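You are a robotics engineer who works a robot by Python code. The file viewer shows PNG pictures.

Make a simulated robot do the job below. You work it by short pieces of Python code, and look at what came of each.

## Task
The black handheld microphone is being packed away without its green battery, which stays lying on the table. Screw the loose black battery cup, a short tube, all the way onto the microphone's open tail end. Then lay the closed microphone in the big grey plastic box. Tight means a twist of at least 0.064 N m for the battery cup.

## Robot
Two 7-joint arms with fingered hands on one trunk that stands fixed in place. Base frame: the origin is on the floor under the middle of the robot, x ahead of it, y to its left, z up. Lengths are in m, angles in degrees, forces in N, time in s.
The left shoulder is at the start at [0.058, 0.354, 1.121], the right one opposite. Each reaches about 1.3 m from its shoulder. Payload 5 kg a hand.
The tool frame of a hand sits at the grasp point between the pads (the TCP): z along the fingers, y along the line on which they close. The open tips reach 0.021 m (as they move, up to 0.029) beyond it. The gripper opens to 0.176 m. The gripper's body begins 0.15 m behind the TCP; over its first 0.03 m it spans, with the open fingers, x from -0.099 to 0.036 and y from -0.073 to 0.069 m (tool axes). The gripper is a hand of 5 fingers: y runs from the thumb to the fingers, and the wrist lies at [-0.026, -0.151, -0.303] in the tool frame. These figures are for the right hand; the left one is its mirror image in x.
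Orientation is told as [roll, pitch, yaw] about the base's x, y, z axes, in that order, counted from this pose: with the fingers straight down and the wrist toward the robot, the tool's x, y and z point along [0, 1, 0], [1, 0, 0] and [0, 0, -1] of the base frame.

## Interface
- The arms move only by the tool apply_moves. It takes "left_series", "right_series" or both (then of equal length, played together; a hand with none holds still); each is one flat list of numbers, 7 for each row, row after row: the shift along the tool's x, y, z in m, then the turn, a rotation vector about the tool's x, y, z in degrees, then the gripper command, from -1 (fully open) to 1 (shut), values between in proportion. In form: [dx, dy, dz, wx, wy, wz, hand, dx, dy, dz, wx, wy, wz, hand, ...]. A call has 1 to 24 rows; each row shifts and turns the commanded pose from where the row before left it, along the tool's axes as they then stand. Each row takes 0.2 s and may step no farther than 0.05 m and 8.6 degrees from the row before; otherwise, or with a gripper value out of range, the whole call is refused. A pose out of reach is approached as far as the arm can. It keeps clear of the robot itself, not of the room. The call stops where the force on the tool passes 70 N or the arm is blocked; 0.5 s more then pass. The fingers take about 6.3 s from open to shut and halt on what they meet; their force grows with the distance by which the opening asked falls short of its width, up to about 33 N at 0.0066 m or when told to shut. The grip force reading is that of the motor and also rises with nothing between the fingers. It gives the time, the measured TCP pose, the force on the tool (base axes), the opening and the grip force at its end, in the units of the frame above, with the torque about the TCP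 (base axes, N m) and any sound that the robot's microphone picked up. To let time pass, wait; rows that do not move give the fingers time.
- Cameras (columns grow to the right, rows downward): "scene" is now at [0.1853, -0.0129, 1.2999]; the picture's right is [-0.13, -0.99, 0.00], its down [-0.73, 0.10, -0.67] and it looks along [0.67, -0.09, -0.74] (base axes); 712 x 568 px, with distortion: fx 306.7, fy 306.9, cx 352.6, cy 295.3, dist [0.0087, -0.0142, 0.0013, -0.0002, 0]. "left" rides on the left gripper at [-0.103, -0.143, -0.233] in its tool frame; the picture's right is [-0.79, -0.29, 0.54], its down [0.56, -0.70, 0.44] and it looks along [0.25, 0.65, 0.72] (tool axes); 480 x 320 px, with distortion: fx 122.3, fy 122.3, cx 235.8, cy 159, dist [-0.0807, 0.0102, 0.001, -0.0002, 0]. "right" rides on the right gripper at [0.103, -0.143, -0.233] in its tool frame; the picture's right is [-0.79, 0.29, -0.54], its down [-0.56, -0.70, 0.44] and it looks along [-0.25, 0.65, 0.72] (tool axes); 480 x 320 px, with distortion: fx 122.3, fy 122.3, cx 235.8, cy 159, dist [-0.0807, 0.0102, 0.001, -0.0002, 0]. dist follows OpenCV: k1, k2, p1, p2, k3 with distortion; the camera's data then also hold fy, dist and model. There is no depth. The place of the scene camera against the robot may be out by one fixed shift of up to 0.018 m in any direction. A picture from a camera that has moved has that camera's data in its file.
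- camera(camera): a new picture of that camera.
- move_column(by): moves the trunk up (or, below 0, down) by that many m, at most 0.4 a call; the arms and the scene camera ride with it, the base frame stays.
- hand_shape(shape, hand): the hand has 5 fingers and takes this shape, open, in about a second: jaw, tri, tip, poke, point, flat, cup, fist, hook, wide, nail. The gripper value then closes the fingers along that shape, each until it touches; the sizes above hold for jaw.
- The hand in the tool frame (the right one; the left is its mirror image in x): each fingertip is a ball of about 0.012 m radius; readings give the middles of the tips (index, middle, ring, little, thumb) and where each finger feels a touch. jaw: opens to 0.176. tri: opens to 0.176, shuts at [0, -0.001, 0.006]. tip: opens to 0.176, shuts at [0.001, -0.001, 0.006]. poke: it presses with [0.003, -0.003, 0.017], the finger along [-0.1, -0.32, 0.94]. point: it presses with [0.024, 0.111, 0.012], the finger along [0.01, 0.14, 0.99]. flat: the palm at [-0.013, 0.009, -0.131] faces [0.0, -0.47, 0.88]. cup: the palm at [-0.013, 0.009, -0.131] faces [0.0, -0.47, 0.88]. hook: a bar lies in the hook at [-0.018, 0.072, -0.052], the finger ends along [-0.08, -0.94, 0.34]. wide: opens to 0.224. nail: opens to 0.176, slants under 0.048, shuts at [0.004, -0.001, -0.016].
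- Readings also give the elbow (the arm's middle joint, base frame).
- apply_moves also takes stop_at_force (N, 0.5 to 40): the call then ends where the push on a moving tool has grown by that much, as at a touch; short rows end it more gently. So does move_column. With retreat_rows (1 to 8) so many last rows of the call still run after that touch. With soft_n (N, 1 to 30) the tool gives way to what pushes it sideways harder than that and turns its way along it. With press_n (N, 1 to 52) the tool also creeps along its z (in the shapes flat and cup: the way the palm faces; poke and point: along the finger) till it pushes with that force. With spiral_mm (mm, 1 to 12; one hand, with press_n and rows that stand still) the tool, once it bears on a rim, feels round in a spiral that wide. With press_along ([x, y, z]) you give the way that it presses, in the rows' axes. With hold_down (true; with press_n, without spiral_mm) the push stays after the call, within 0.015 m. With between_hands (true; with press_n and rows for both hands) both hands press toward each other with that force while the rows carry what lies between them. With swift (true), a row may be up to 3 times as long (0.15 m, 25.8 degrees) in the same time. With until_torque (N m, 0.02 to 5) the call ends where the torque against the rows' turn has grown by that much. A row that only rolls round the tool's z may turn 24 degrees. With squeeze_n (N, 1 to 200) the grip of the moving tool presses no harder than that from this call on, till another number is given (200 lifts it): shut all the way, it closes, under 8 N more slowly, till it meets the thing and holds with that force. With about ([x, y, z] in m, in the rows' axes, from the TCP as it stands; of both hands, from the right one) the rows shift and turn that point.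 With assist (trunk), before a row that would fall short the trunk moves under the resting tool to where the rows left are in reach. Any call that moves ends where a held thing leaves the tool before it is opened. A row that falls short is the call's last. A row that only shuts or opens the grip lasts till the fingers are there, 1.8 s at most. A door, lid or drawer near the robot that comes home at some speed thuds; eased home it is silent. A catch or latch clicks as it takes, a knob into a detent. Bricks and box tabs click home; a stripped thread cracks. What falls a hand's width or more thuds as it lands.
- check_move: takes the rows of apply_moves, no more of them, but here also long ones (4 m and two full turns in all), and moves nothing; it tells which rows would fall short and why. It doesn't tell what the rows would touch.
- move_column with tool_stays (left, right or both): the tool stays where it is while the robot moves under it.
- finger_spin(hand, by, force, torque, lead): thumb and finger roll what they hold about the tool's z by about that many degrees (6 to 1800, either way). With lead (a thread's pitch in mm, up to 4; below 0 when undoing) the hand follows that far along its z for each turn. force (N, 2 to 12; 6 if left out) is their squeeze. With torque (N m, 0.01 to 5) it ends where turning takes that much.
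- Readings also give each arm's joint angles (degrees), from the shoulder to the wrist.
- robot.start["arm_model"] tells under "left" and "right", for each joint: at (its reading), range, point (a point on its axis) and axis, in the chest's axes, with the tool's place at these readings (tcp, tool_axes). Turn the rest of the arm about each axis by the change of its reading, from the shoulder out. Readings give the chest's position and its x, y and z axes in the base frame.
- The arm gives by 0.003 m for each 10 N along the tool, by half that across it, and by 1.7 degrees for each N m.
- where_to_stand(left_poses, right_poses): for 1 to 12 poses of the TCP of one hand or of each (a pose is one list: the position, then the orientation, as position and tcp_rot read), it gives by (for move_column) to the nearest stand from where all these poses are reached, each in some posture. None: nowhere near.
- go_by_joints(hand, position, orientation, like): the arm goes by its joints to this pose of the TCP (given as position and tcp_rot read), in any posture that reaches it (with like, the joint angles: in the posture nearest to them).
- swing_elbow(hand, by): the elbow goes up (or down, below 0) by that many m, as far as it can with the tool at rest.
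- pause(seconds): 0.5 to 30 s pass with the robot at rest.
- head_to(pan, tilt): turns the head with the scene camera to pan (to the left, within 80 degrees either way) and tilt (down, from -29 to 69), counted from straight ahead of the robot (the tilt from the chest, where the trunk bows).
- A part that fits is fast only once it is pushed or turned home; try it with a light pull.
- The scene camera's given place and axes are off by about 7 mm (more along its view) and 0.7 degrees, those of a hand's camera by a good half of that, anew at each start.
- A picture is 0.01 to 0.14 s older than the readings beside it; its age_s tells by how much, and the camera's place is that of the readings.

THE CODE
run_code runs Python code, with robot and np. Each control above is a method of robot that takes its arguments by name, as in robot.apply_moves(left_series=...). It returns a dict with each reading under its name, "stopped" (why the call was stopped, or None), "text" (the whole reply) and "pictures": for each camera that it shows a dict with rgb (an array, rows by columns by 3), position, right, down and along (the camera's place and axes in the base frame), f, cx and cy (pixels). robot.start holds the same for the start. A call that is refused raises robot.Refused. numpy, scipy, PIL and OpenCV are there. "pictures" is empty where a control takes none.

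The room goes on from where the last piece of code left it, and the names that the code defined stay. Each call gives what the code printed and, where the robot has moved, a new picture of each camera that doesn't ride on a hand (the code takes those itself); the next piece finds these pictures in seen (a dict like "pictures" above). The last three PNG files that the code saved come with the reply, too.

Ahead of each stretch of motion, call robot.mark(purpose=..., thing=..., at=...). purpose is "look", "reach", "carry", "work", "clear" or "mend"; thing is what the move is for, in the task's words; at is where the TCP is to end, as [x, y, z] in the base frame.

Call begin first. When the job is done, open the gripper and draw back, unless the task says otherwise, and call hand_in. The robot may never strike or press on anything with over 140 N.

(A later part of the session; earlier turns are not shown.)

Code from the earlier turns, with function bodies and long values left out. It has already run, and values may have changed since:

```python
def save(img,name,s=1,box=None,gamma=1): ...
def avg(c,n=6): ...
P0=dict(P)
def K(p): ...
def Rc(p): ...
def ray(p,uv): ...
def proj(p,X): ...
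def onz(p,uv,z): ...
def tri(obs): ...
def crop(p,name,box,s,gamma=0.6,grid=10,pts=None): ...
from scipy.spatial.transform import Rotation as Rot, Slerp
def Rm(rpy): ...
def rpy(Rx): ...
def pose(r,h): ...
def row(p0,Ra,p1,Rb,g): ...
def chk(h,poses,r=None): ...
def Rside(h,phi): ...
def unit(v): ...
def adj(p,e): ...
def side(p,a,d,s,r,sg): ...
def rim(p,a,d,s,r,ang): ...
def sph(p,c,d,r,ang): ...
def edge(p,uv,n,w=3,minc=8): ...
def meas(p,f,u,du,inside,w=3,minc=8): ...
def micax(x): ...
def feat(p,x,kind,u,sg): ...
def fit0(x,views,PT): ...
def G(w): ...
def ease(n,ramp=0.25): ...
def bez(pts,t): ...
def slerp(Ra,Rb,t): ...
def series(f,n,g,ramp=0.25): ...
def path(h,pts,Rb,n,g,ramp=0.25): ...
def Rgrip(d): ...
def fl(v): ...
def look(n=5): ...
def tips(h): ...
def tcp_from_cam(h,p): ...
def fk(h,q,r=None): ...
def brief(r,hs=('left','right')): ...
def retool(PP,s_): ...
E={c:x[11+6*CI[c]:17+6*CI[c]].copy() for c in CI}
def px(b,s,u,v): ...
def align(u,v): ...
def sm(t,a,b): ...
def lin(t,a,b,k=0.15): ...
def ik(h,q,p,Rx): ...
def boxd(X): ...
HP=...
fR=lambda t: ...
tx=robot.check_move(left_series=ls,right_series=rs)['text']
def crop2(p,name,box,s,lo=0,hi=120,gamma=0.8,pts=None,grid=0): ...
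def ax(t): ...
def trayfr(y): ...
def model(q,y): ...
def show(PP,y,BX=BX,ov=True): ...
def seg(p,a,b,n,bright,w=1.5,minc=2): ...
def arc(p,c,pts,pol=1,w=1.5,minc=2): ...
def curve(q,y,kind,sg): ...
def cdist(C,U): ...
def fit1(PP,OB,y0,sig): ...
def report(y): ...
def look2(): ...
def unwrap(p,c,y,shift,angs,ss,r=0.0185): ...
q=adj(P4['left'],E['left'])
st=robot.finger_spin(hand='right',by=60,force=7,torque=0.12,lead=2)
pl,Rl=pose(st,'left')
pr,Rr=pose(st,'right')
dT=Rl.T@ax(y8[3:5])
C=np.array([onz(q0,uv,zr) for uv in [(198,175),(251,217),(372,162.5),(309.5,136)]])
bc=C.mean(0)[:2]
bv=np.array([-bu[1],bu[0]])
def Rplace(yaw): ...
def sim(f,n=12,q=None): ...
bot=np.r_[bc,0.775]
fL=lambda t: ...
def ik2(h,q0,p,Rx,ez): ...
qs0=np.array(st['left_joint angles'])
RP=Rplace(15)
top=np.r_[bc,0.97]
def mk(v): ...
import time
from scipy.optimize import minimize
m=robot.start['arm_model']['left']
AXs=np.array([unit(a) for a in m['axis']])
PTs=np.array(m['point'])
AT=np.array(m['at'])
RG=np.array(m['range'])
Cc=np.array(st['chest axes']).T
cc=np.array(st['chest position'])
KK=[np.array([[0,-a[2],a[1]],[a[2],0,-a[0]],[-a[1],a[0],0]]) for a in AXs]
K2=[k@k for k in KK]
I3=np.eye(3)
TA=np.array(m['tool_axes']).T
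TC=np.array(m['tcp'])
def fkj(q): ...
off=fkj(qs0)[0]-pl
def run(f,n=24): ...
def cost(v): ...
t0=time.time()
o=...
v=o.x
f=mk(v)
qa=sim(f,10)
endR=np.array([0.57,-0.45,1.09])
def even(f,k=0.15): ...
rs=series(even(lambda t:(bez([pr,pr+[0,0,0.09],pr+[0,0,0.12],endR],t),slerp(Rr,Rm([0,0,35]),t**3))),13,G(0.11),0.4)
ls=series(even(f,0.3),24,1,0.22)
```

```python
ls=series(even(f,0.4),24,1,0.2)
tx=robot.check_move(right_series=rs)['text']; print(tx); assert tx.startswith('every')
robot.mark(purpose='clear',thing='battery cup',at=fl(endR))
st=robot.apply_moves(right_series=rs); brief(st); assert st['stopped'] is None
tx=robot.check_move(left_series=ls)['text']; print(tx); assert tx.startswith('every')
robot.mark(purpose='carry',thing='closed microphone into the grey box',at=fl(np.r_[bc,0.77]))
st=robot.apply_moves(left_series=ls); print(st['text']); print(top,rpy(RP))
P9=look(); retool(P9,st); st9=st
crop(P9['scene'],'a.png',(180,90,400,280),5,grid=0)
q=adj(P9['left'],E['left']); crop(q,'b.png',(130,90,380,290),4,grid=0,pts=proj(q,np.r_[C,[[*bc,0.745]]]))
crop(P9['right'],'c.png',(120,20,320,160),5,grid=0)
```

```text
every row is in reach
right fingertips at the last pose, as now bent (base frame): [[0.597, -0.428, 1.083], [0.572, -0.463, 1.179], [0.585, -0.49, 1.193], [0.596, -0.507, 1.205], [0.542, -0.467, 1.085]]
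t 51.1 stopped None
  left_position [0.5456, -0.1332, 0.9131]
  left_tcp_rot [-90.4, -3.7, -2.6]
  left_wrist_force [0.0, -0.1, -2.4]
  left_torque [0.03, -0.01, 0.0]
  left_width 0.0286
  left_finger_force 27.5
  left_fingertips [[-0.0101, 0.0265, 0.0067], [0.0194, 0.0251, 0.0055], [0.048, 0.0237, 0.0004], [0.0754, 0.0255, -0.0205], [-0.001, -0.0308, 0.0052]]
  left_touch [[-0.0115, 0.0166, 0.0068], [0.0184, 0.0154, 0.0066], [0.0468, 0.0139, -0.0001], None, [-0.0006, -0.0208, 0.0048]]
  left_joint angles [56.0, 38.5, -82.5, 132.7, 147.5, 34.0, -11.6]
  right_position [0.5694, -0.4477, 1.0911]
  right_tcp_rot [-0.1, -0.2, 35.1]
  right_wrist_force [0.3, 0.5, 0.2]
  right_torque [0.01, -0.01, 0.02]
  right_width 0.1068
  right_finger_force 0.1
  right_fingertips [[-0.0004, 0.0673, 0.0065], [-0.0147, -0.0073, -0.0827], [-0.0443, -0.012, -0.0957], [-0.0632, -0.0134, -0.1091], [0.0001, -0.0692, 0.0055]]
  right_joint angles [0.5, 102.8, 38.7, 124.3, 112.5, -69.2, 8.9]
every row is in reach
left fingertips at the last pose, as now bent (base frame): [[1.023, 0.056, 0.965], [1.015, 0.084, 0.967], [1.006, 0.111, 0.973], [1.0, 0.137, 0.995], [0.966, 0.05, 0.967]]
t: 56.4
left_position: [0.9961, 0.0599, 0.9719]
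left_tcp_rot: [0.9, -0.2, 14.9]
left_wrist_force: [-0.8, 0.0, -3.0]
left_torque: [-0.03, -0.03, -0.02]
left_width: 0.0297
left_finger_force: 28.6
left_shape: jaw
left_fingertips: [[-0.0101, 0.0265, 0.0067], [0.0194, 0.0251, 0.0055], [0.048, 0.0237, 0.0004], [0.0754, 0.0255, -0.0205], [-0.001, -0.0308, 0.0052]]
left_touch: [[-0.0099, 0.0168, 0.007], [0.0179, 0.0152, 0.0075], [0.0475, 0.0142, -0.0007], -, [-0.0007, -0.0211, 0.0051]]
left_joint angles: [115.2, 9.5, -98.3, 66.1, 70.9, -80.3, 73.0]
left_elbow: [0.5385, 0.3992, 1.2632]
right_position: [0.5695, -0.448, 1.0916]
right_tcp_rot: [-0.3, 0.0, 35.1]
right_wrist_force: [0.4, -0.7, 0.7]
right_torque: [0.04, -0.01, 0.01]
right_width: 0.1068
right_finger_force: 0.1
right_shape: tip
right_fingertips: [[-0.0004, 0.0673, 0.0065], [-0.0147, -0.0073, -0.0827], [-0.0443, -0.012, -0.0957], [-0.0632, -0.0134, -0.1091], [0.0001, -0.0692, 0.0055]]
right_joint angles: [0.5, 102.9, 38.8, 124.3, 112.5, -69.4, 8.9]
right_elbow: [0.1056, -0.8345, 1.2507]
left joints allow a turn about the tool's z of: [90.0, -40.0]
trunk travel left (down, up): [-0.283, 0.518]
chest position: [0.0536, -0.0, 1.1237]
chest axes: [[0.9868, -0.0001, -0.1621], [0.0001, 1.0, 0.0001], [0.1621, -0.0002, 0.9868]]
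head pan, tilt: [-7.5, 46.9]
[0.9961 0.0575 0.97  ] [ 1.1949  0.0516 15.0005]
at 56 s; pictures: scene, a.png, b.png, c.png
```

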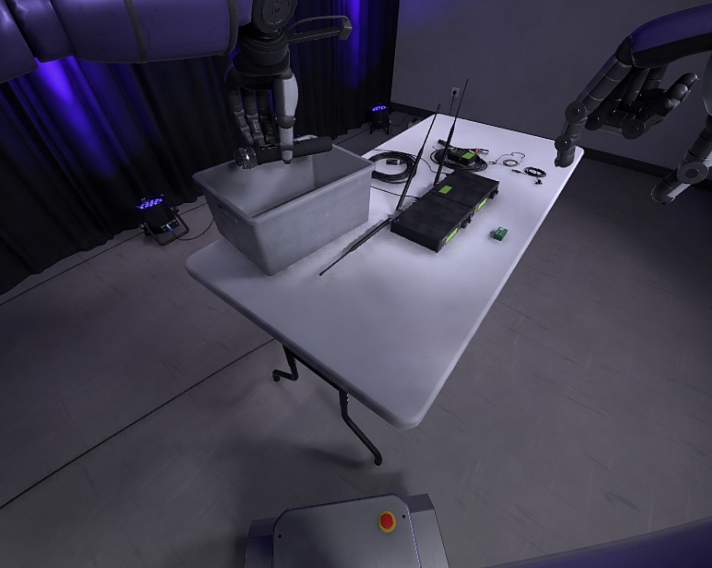

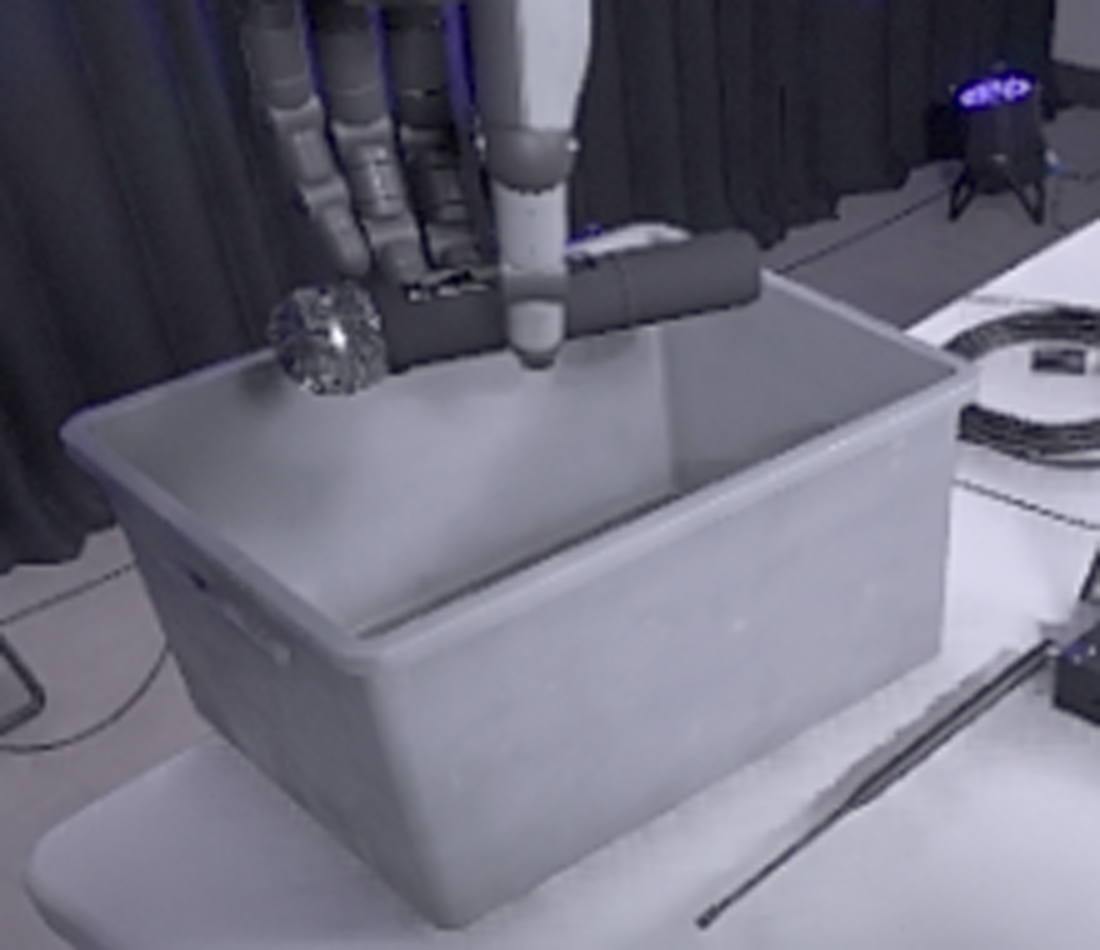

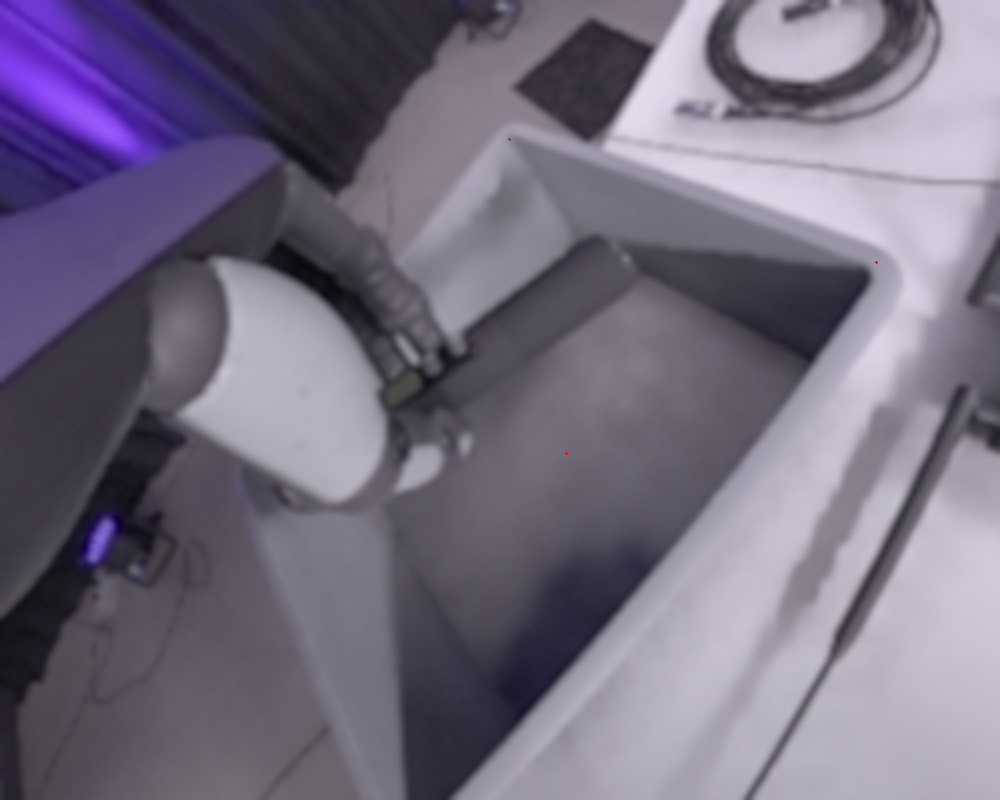

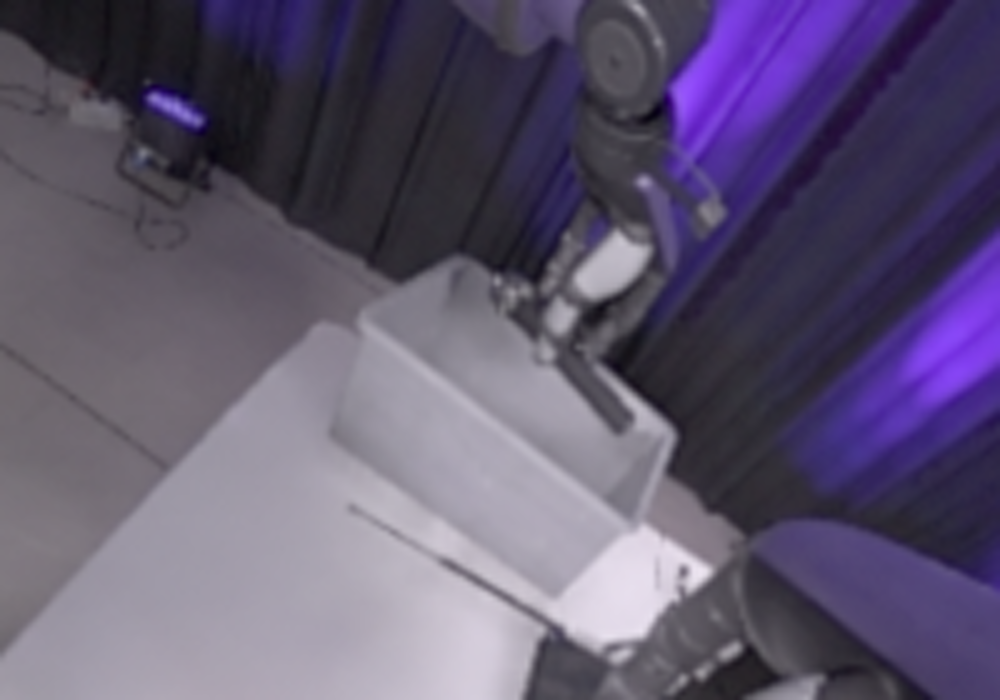

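```python
RP2=Rplace(30); low=np.r_[bc-0.01*bv,0.795]
ls=path('left',[low],RP2,11,1,0.3)
tx=robot.check_move(left_series=ls+[0,0,0.04,0,0,0,1])['text']; print(tx); assert tx.startswith('every')
robot.mark(purpose='carry',thing='closed microphone into the grey box',at=fl(np.r_[low[:2],0.77]))
st=robot.apply_moves(left_series=ls); brief(st,('left',))
assert st['stopped'] is None and np.linalg.norm(np.array(st['left_wrist_force'])-[0,0,-2.4])<3
p,Rx=pose(st,'left')
st=robot.apply_moves(left_series=(fl(Rx.T@[0,0,-0.004])+[0,0,0,1])*3+(fl(Rx.T@[0,0,-0.002])+[0,0,0,1])*13,stop_at_force=4); brief(st,('left',))
P10=look(); retool(P10,st)
crop(P10['scene'],'a.png',(180,70,400,280),4,grid=0)
crop(P10['left'],'b.png',(130,90,380,290),4,grid=0)
```

```text
every row is in reach
left fingertips at the last pose, as now bent (base frame): [[1.014, 0.057, 0.748], [0.998, 0.081, 0.75], [0.983, 0.106, 0.756], [0.971, 0.129, 0.778], [0.96, 0.036, 0.75]]
t 59.0 stopped None
  left_position [0.9857, 0.0527, 0.7948]
  left_tcp_rot [1.9, -0.1, 30.0]
  left_wrist_force [0.5, -0.3, -3.1]
  left_torque [-0.06, -0.03, 0.0]
  left_width 0.0298
  left_finger_force 27.9
  left_fingertips [[-0.0101, 0.0265, 0.0067], [0.0194, 0.0251, 0.0055], [0.048, 0.0237, 0.0004], [0.0754, 0.0255, -0.0205], [-0.001, -0.0308, 0.0052]]
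  left_touch [[-0.0101, 0.0165, 0.0067], [0.0174, 0.0152, 0.0067], [0.0472, 0.0143, 0.0001], None, [-0.0006, -0.0212, 0.0055]]
  left_joint angles [106.1, 4.3, -105.0, 63.8, 65.0, -82.0, 92.9]
t 61.9 stopped stopped in row 12 (left hand): the force on the tool changed by as much as was asked; the commanded pose now lies on the row's line, as far along as the tool got
  left_position [0.9864, 0.0513, 0.7705]
  left_tcp_rot [2.0, 0.0, 30.0]
  left_wrist_force [-0.7, -0.7, -0.5]
  left_torque [0.03, 0.06, -0.02]
  left_width 0.0295
  left_finger_force 27.6
  left_fingertips [[-0.0101, 0.0265, 0.0067], [0.0191, 0.0249, 0.0068], [0.048, 0.0237, 0.0004], [0.0754, 0.0255, -0.0205], [0.0004, -0.0306, 0.0049]]
  left_touch [[-0.0117, 0.0163, 0.0064], [0.0183, 0.0145, 0.0066], [0.0472, 0.0136, -0.0005], None, [-0.0002, -0.021, 0.0047]]
  left_joint angles [104.3, 4.0, -105.1, 63.1, 63.6, -81.3, 93.3]
  stopped in row 12 (left hand) the force on the tool changed by as much as was asked; the commanded pose now lies on the row's line, as far along as the tool got
at 62 s; pictures: scene, a.png, b.png
```

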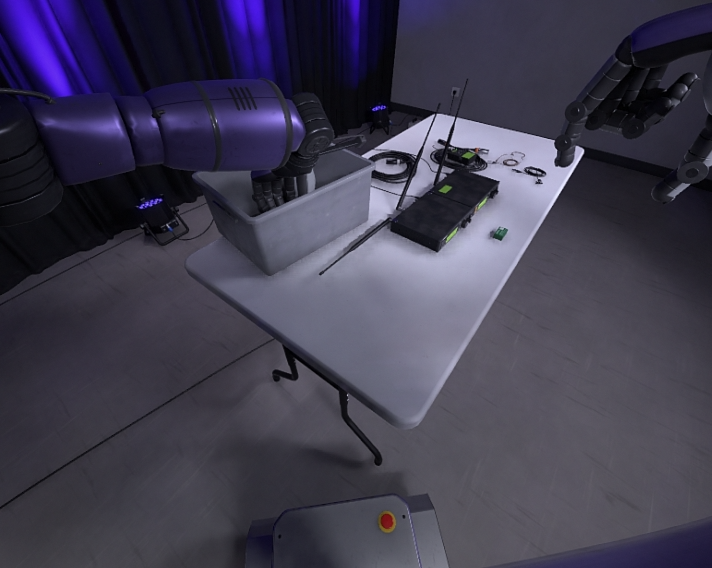

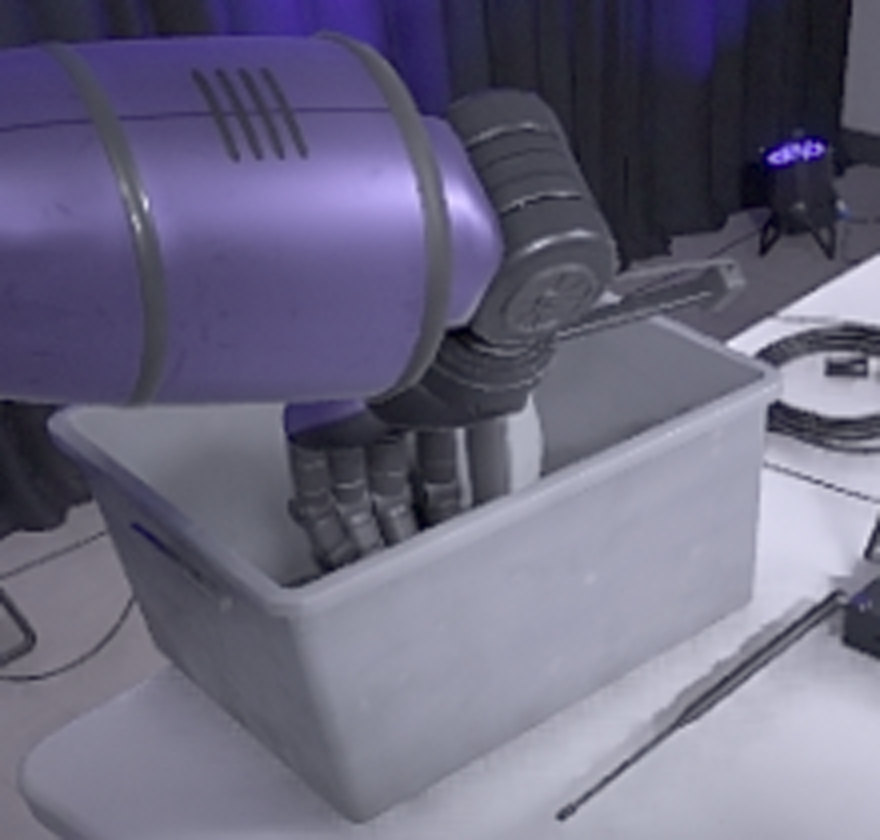

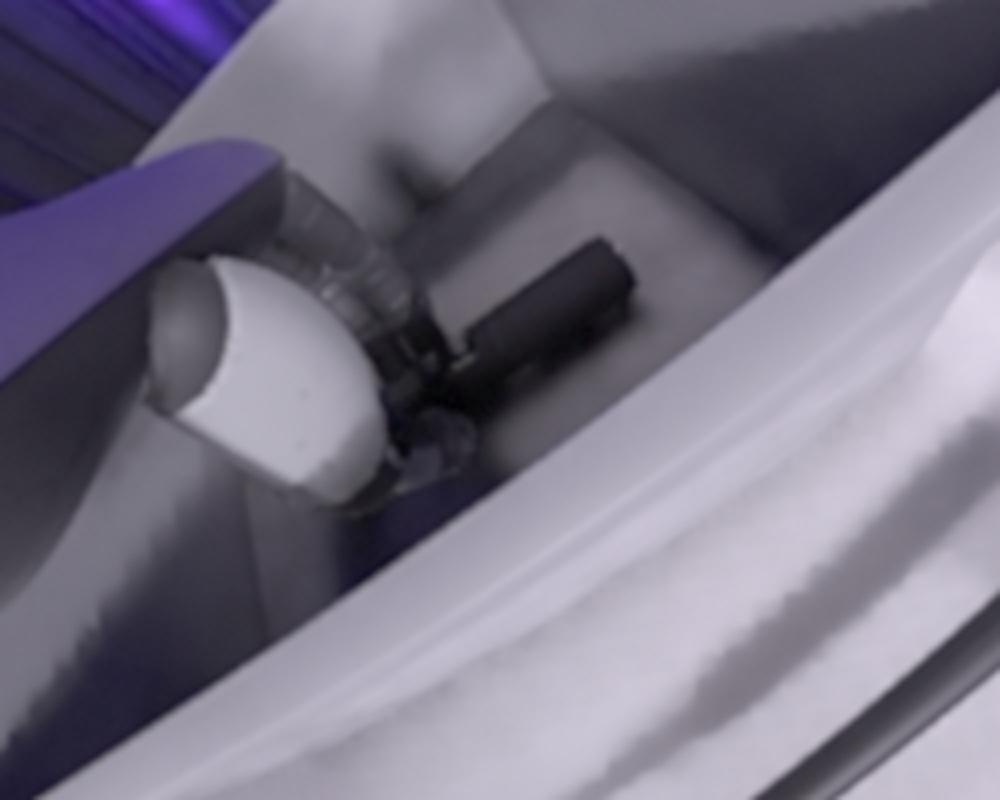

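```python
p,Rx=pose(st,'left'); endL=np.array([0.96,0.06,1.07])
robot.mark(purpose='clear',thing='microphone in the grey box',at=fl(endL))
st=robot.apply_moves(left_series=[0,0,0,0,0,0,G(0.064)]); brief(st,('left',))
assert st['left_width']>0.05
p,Rx=pose(st,'left')
st=robot.apply_moves(left_series=series(even(lambda t:(bez([p,p+[0,0,0.12],p+[0,0,0.24],endL],t),Rx)),13,G(0.066),0.4)); print(st['text'])
P11=look(8); retool(P11,st)
crop(P11['left'],'a.png',(190,110,350,280),6,grid=0)
dd=np.abs(P11['scene']['rgb']-P0['scene']['rgb']); q=dict(P11['scene']); q['rgb']=np.clip(dd*3,0,255); crop(q,'b.png',(170,60,600,440),2.5,1,0)
```

```text
t 63.3 stopped None
  left_position [0.9869, 0.0513, 0.7703]
  left_tcp_rot [1.9, 0.0, 30.0]
  left_wrist_force [-0.4, 0.6, -0.2]
  left_mean force [-0.02, 0.11, -0.18]
  left_torque [0.02, 0.03, 0.0]
  left_width 0.062
  left_finger_force 0.1
  left_fingertips [[-0.0096, 0.044, 0.0066], [0.0193, 0.0446, 0.0069], [0.0484, 0.045, 0.0012], [0.0734, 0.0485, -0.0207], [0.0, -0.0455, 0.0059]]
  left_joint angles [104.2, 4.0, -105.1, 63.0, 63.6, -81.2, 93.3]
t: 66.4
left_position: [0.958, 0.0617, 1.0672]
left_tcp_rot: [1.3, 0.2, 30.0]
left_wrist_force: [0.3, -0.4, -0.9]
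left_torque: [0.02, 0.06, -0.01]
left_width: 0.064
left_finger_force: 0.1
left_shape: jaw
left_fingertips: [[-0.0108, 0.0451, 0.0068], [0.0187, 0.0441, 0.0072], [0.0478, 0.0458, 0.0012], [0.0736, 0.0498, -0.0207], [0.0001, -0.0476, 0.0055]]
left_joint angles: [121.0, 5.4, -95.5, 61.7, 73.6, -94.8, 82.2]
left_elbow: [0.5212, 0.3629, 1.3107]
right_position: [0.5713, -0.4484, 1.0903]
right_tcp_rot: [-0.3, 0.0, 35.1]
right_wrist_force: [-0.1, 0.2, 0.0]
right_torque: [0.04, 0.01, 0.01]
right_width: 0.1068
right_finger_force: 0.1
right_shape: tip
right_fingertips: [[-0.0004, 0.0673, 0.0065], [-0.0147, -0.0073, -0.0827], [-0.0443, -0.012, -0.0957], [-0.0632, -0.0134, -0.1091], [0.0001, -0.0692, 0.0055]]
right_joint angles: [0.5, 103.0, 38.8, 124.3, 112.5, -69.3, 8.9]
right_elbow: [0.103, -0.8354, 1.2515]
left joints allow a turn about the tool's z of: [110.0, -30.0]
trunk travel left (down, up): [-0.282, 0.519]
chest position: [0.0538, -0.0006, 1.1247]
chest axes: [[0.9867, 0.0, -0.1627], [0.0, 1.0, 0.0002], [0.1627, -0.0002, 0.9867]]
head pan, tilt: [-7.5, 46.9]
at 66 s; pictures: scene, a.png, b.png
```

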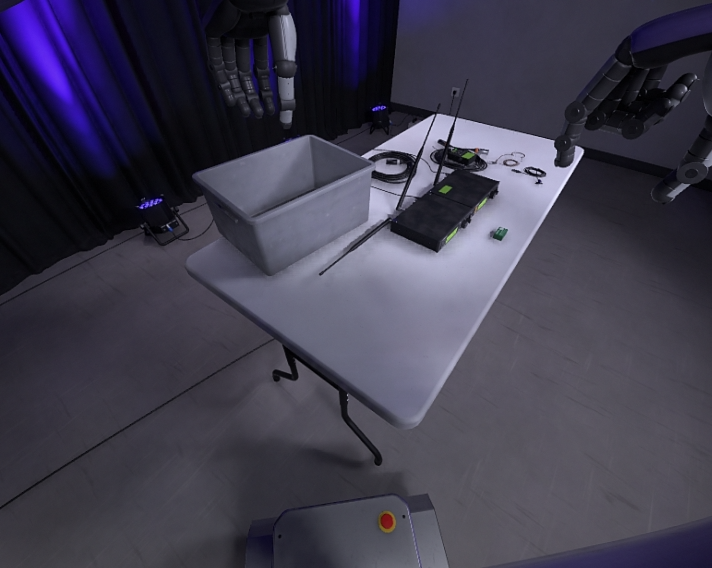

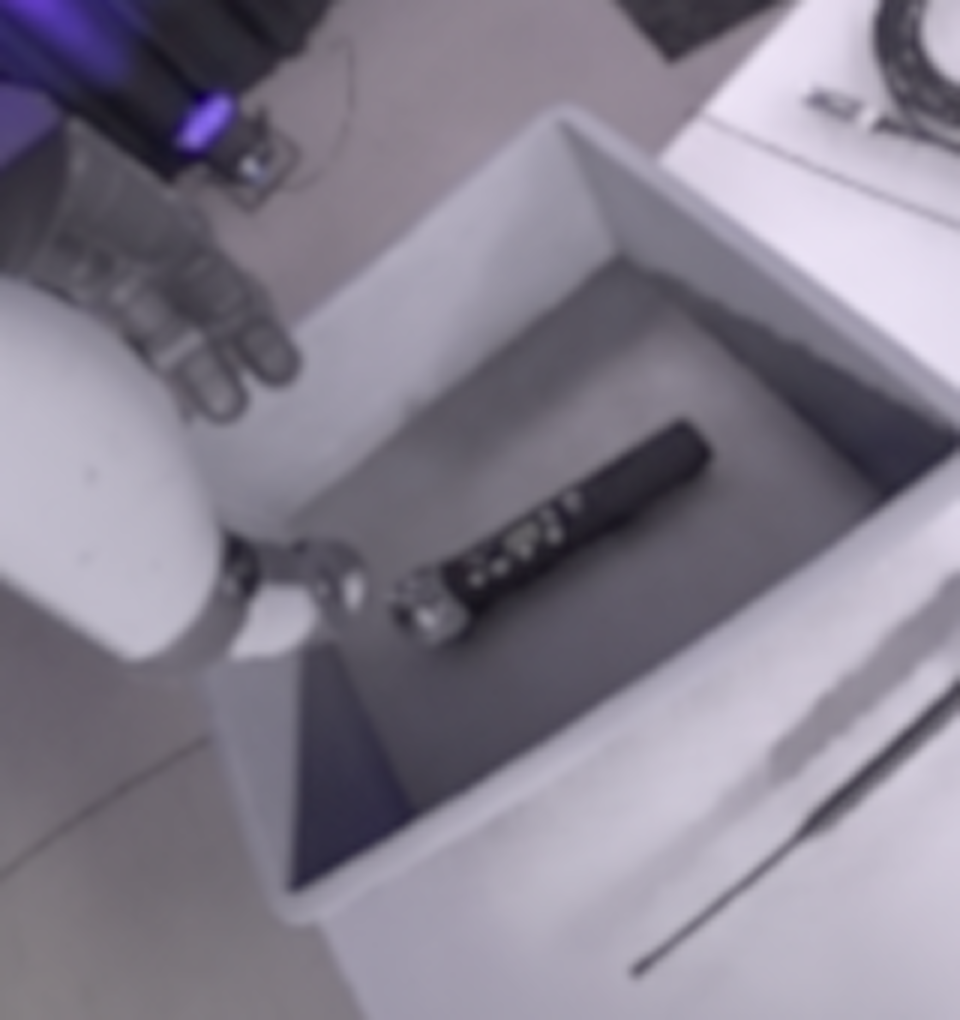

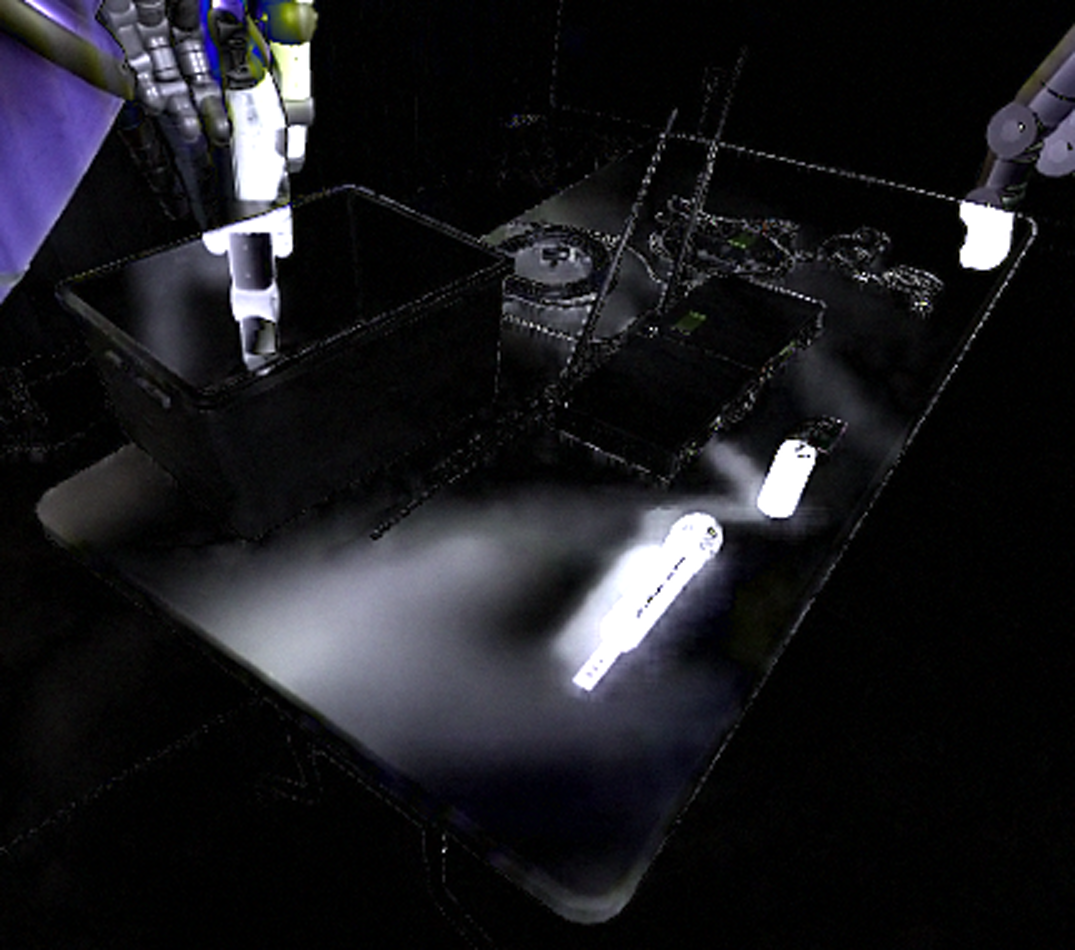

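Request:
hand_in()

```text
Handed in.
```

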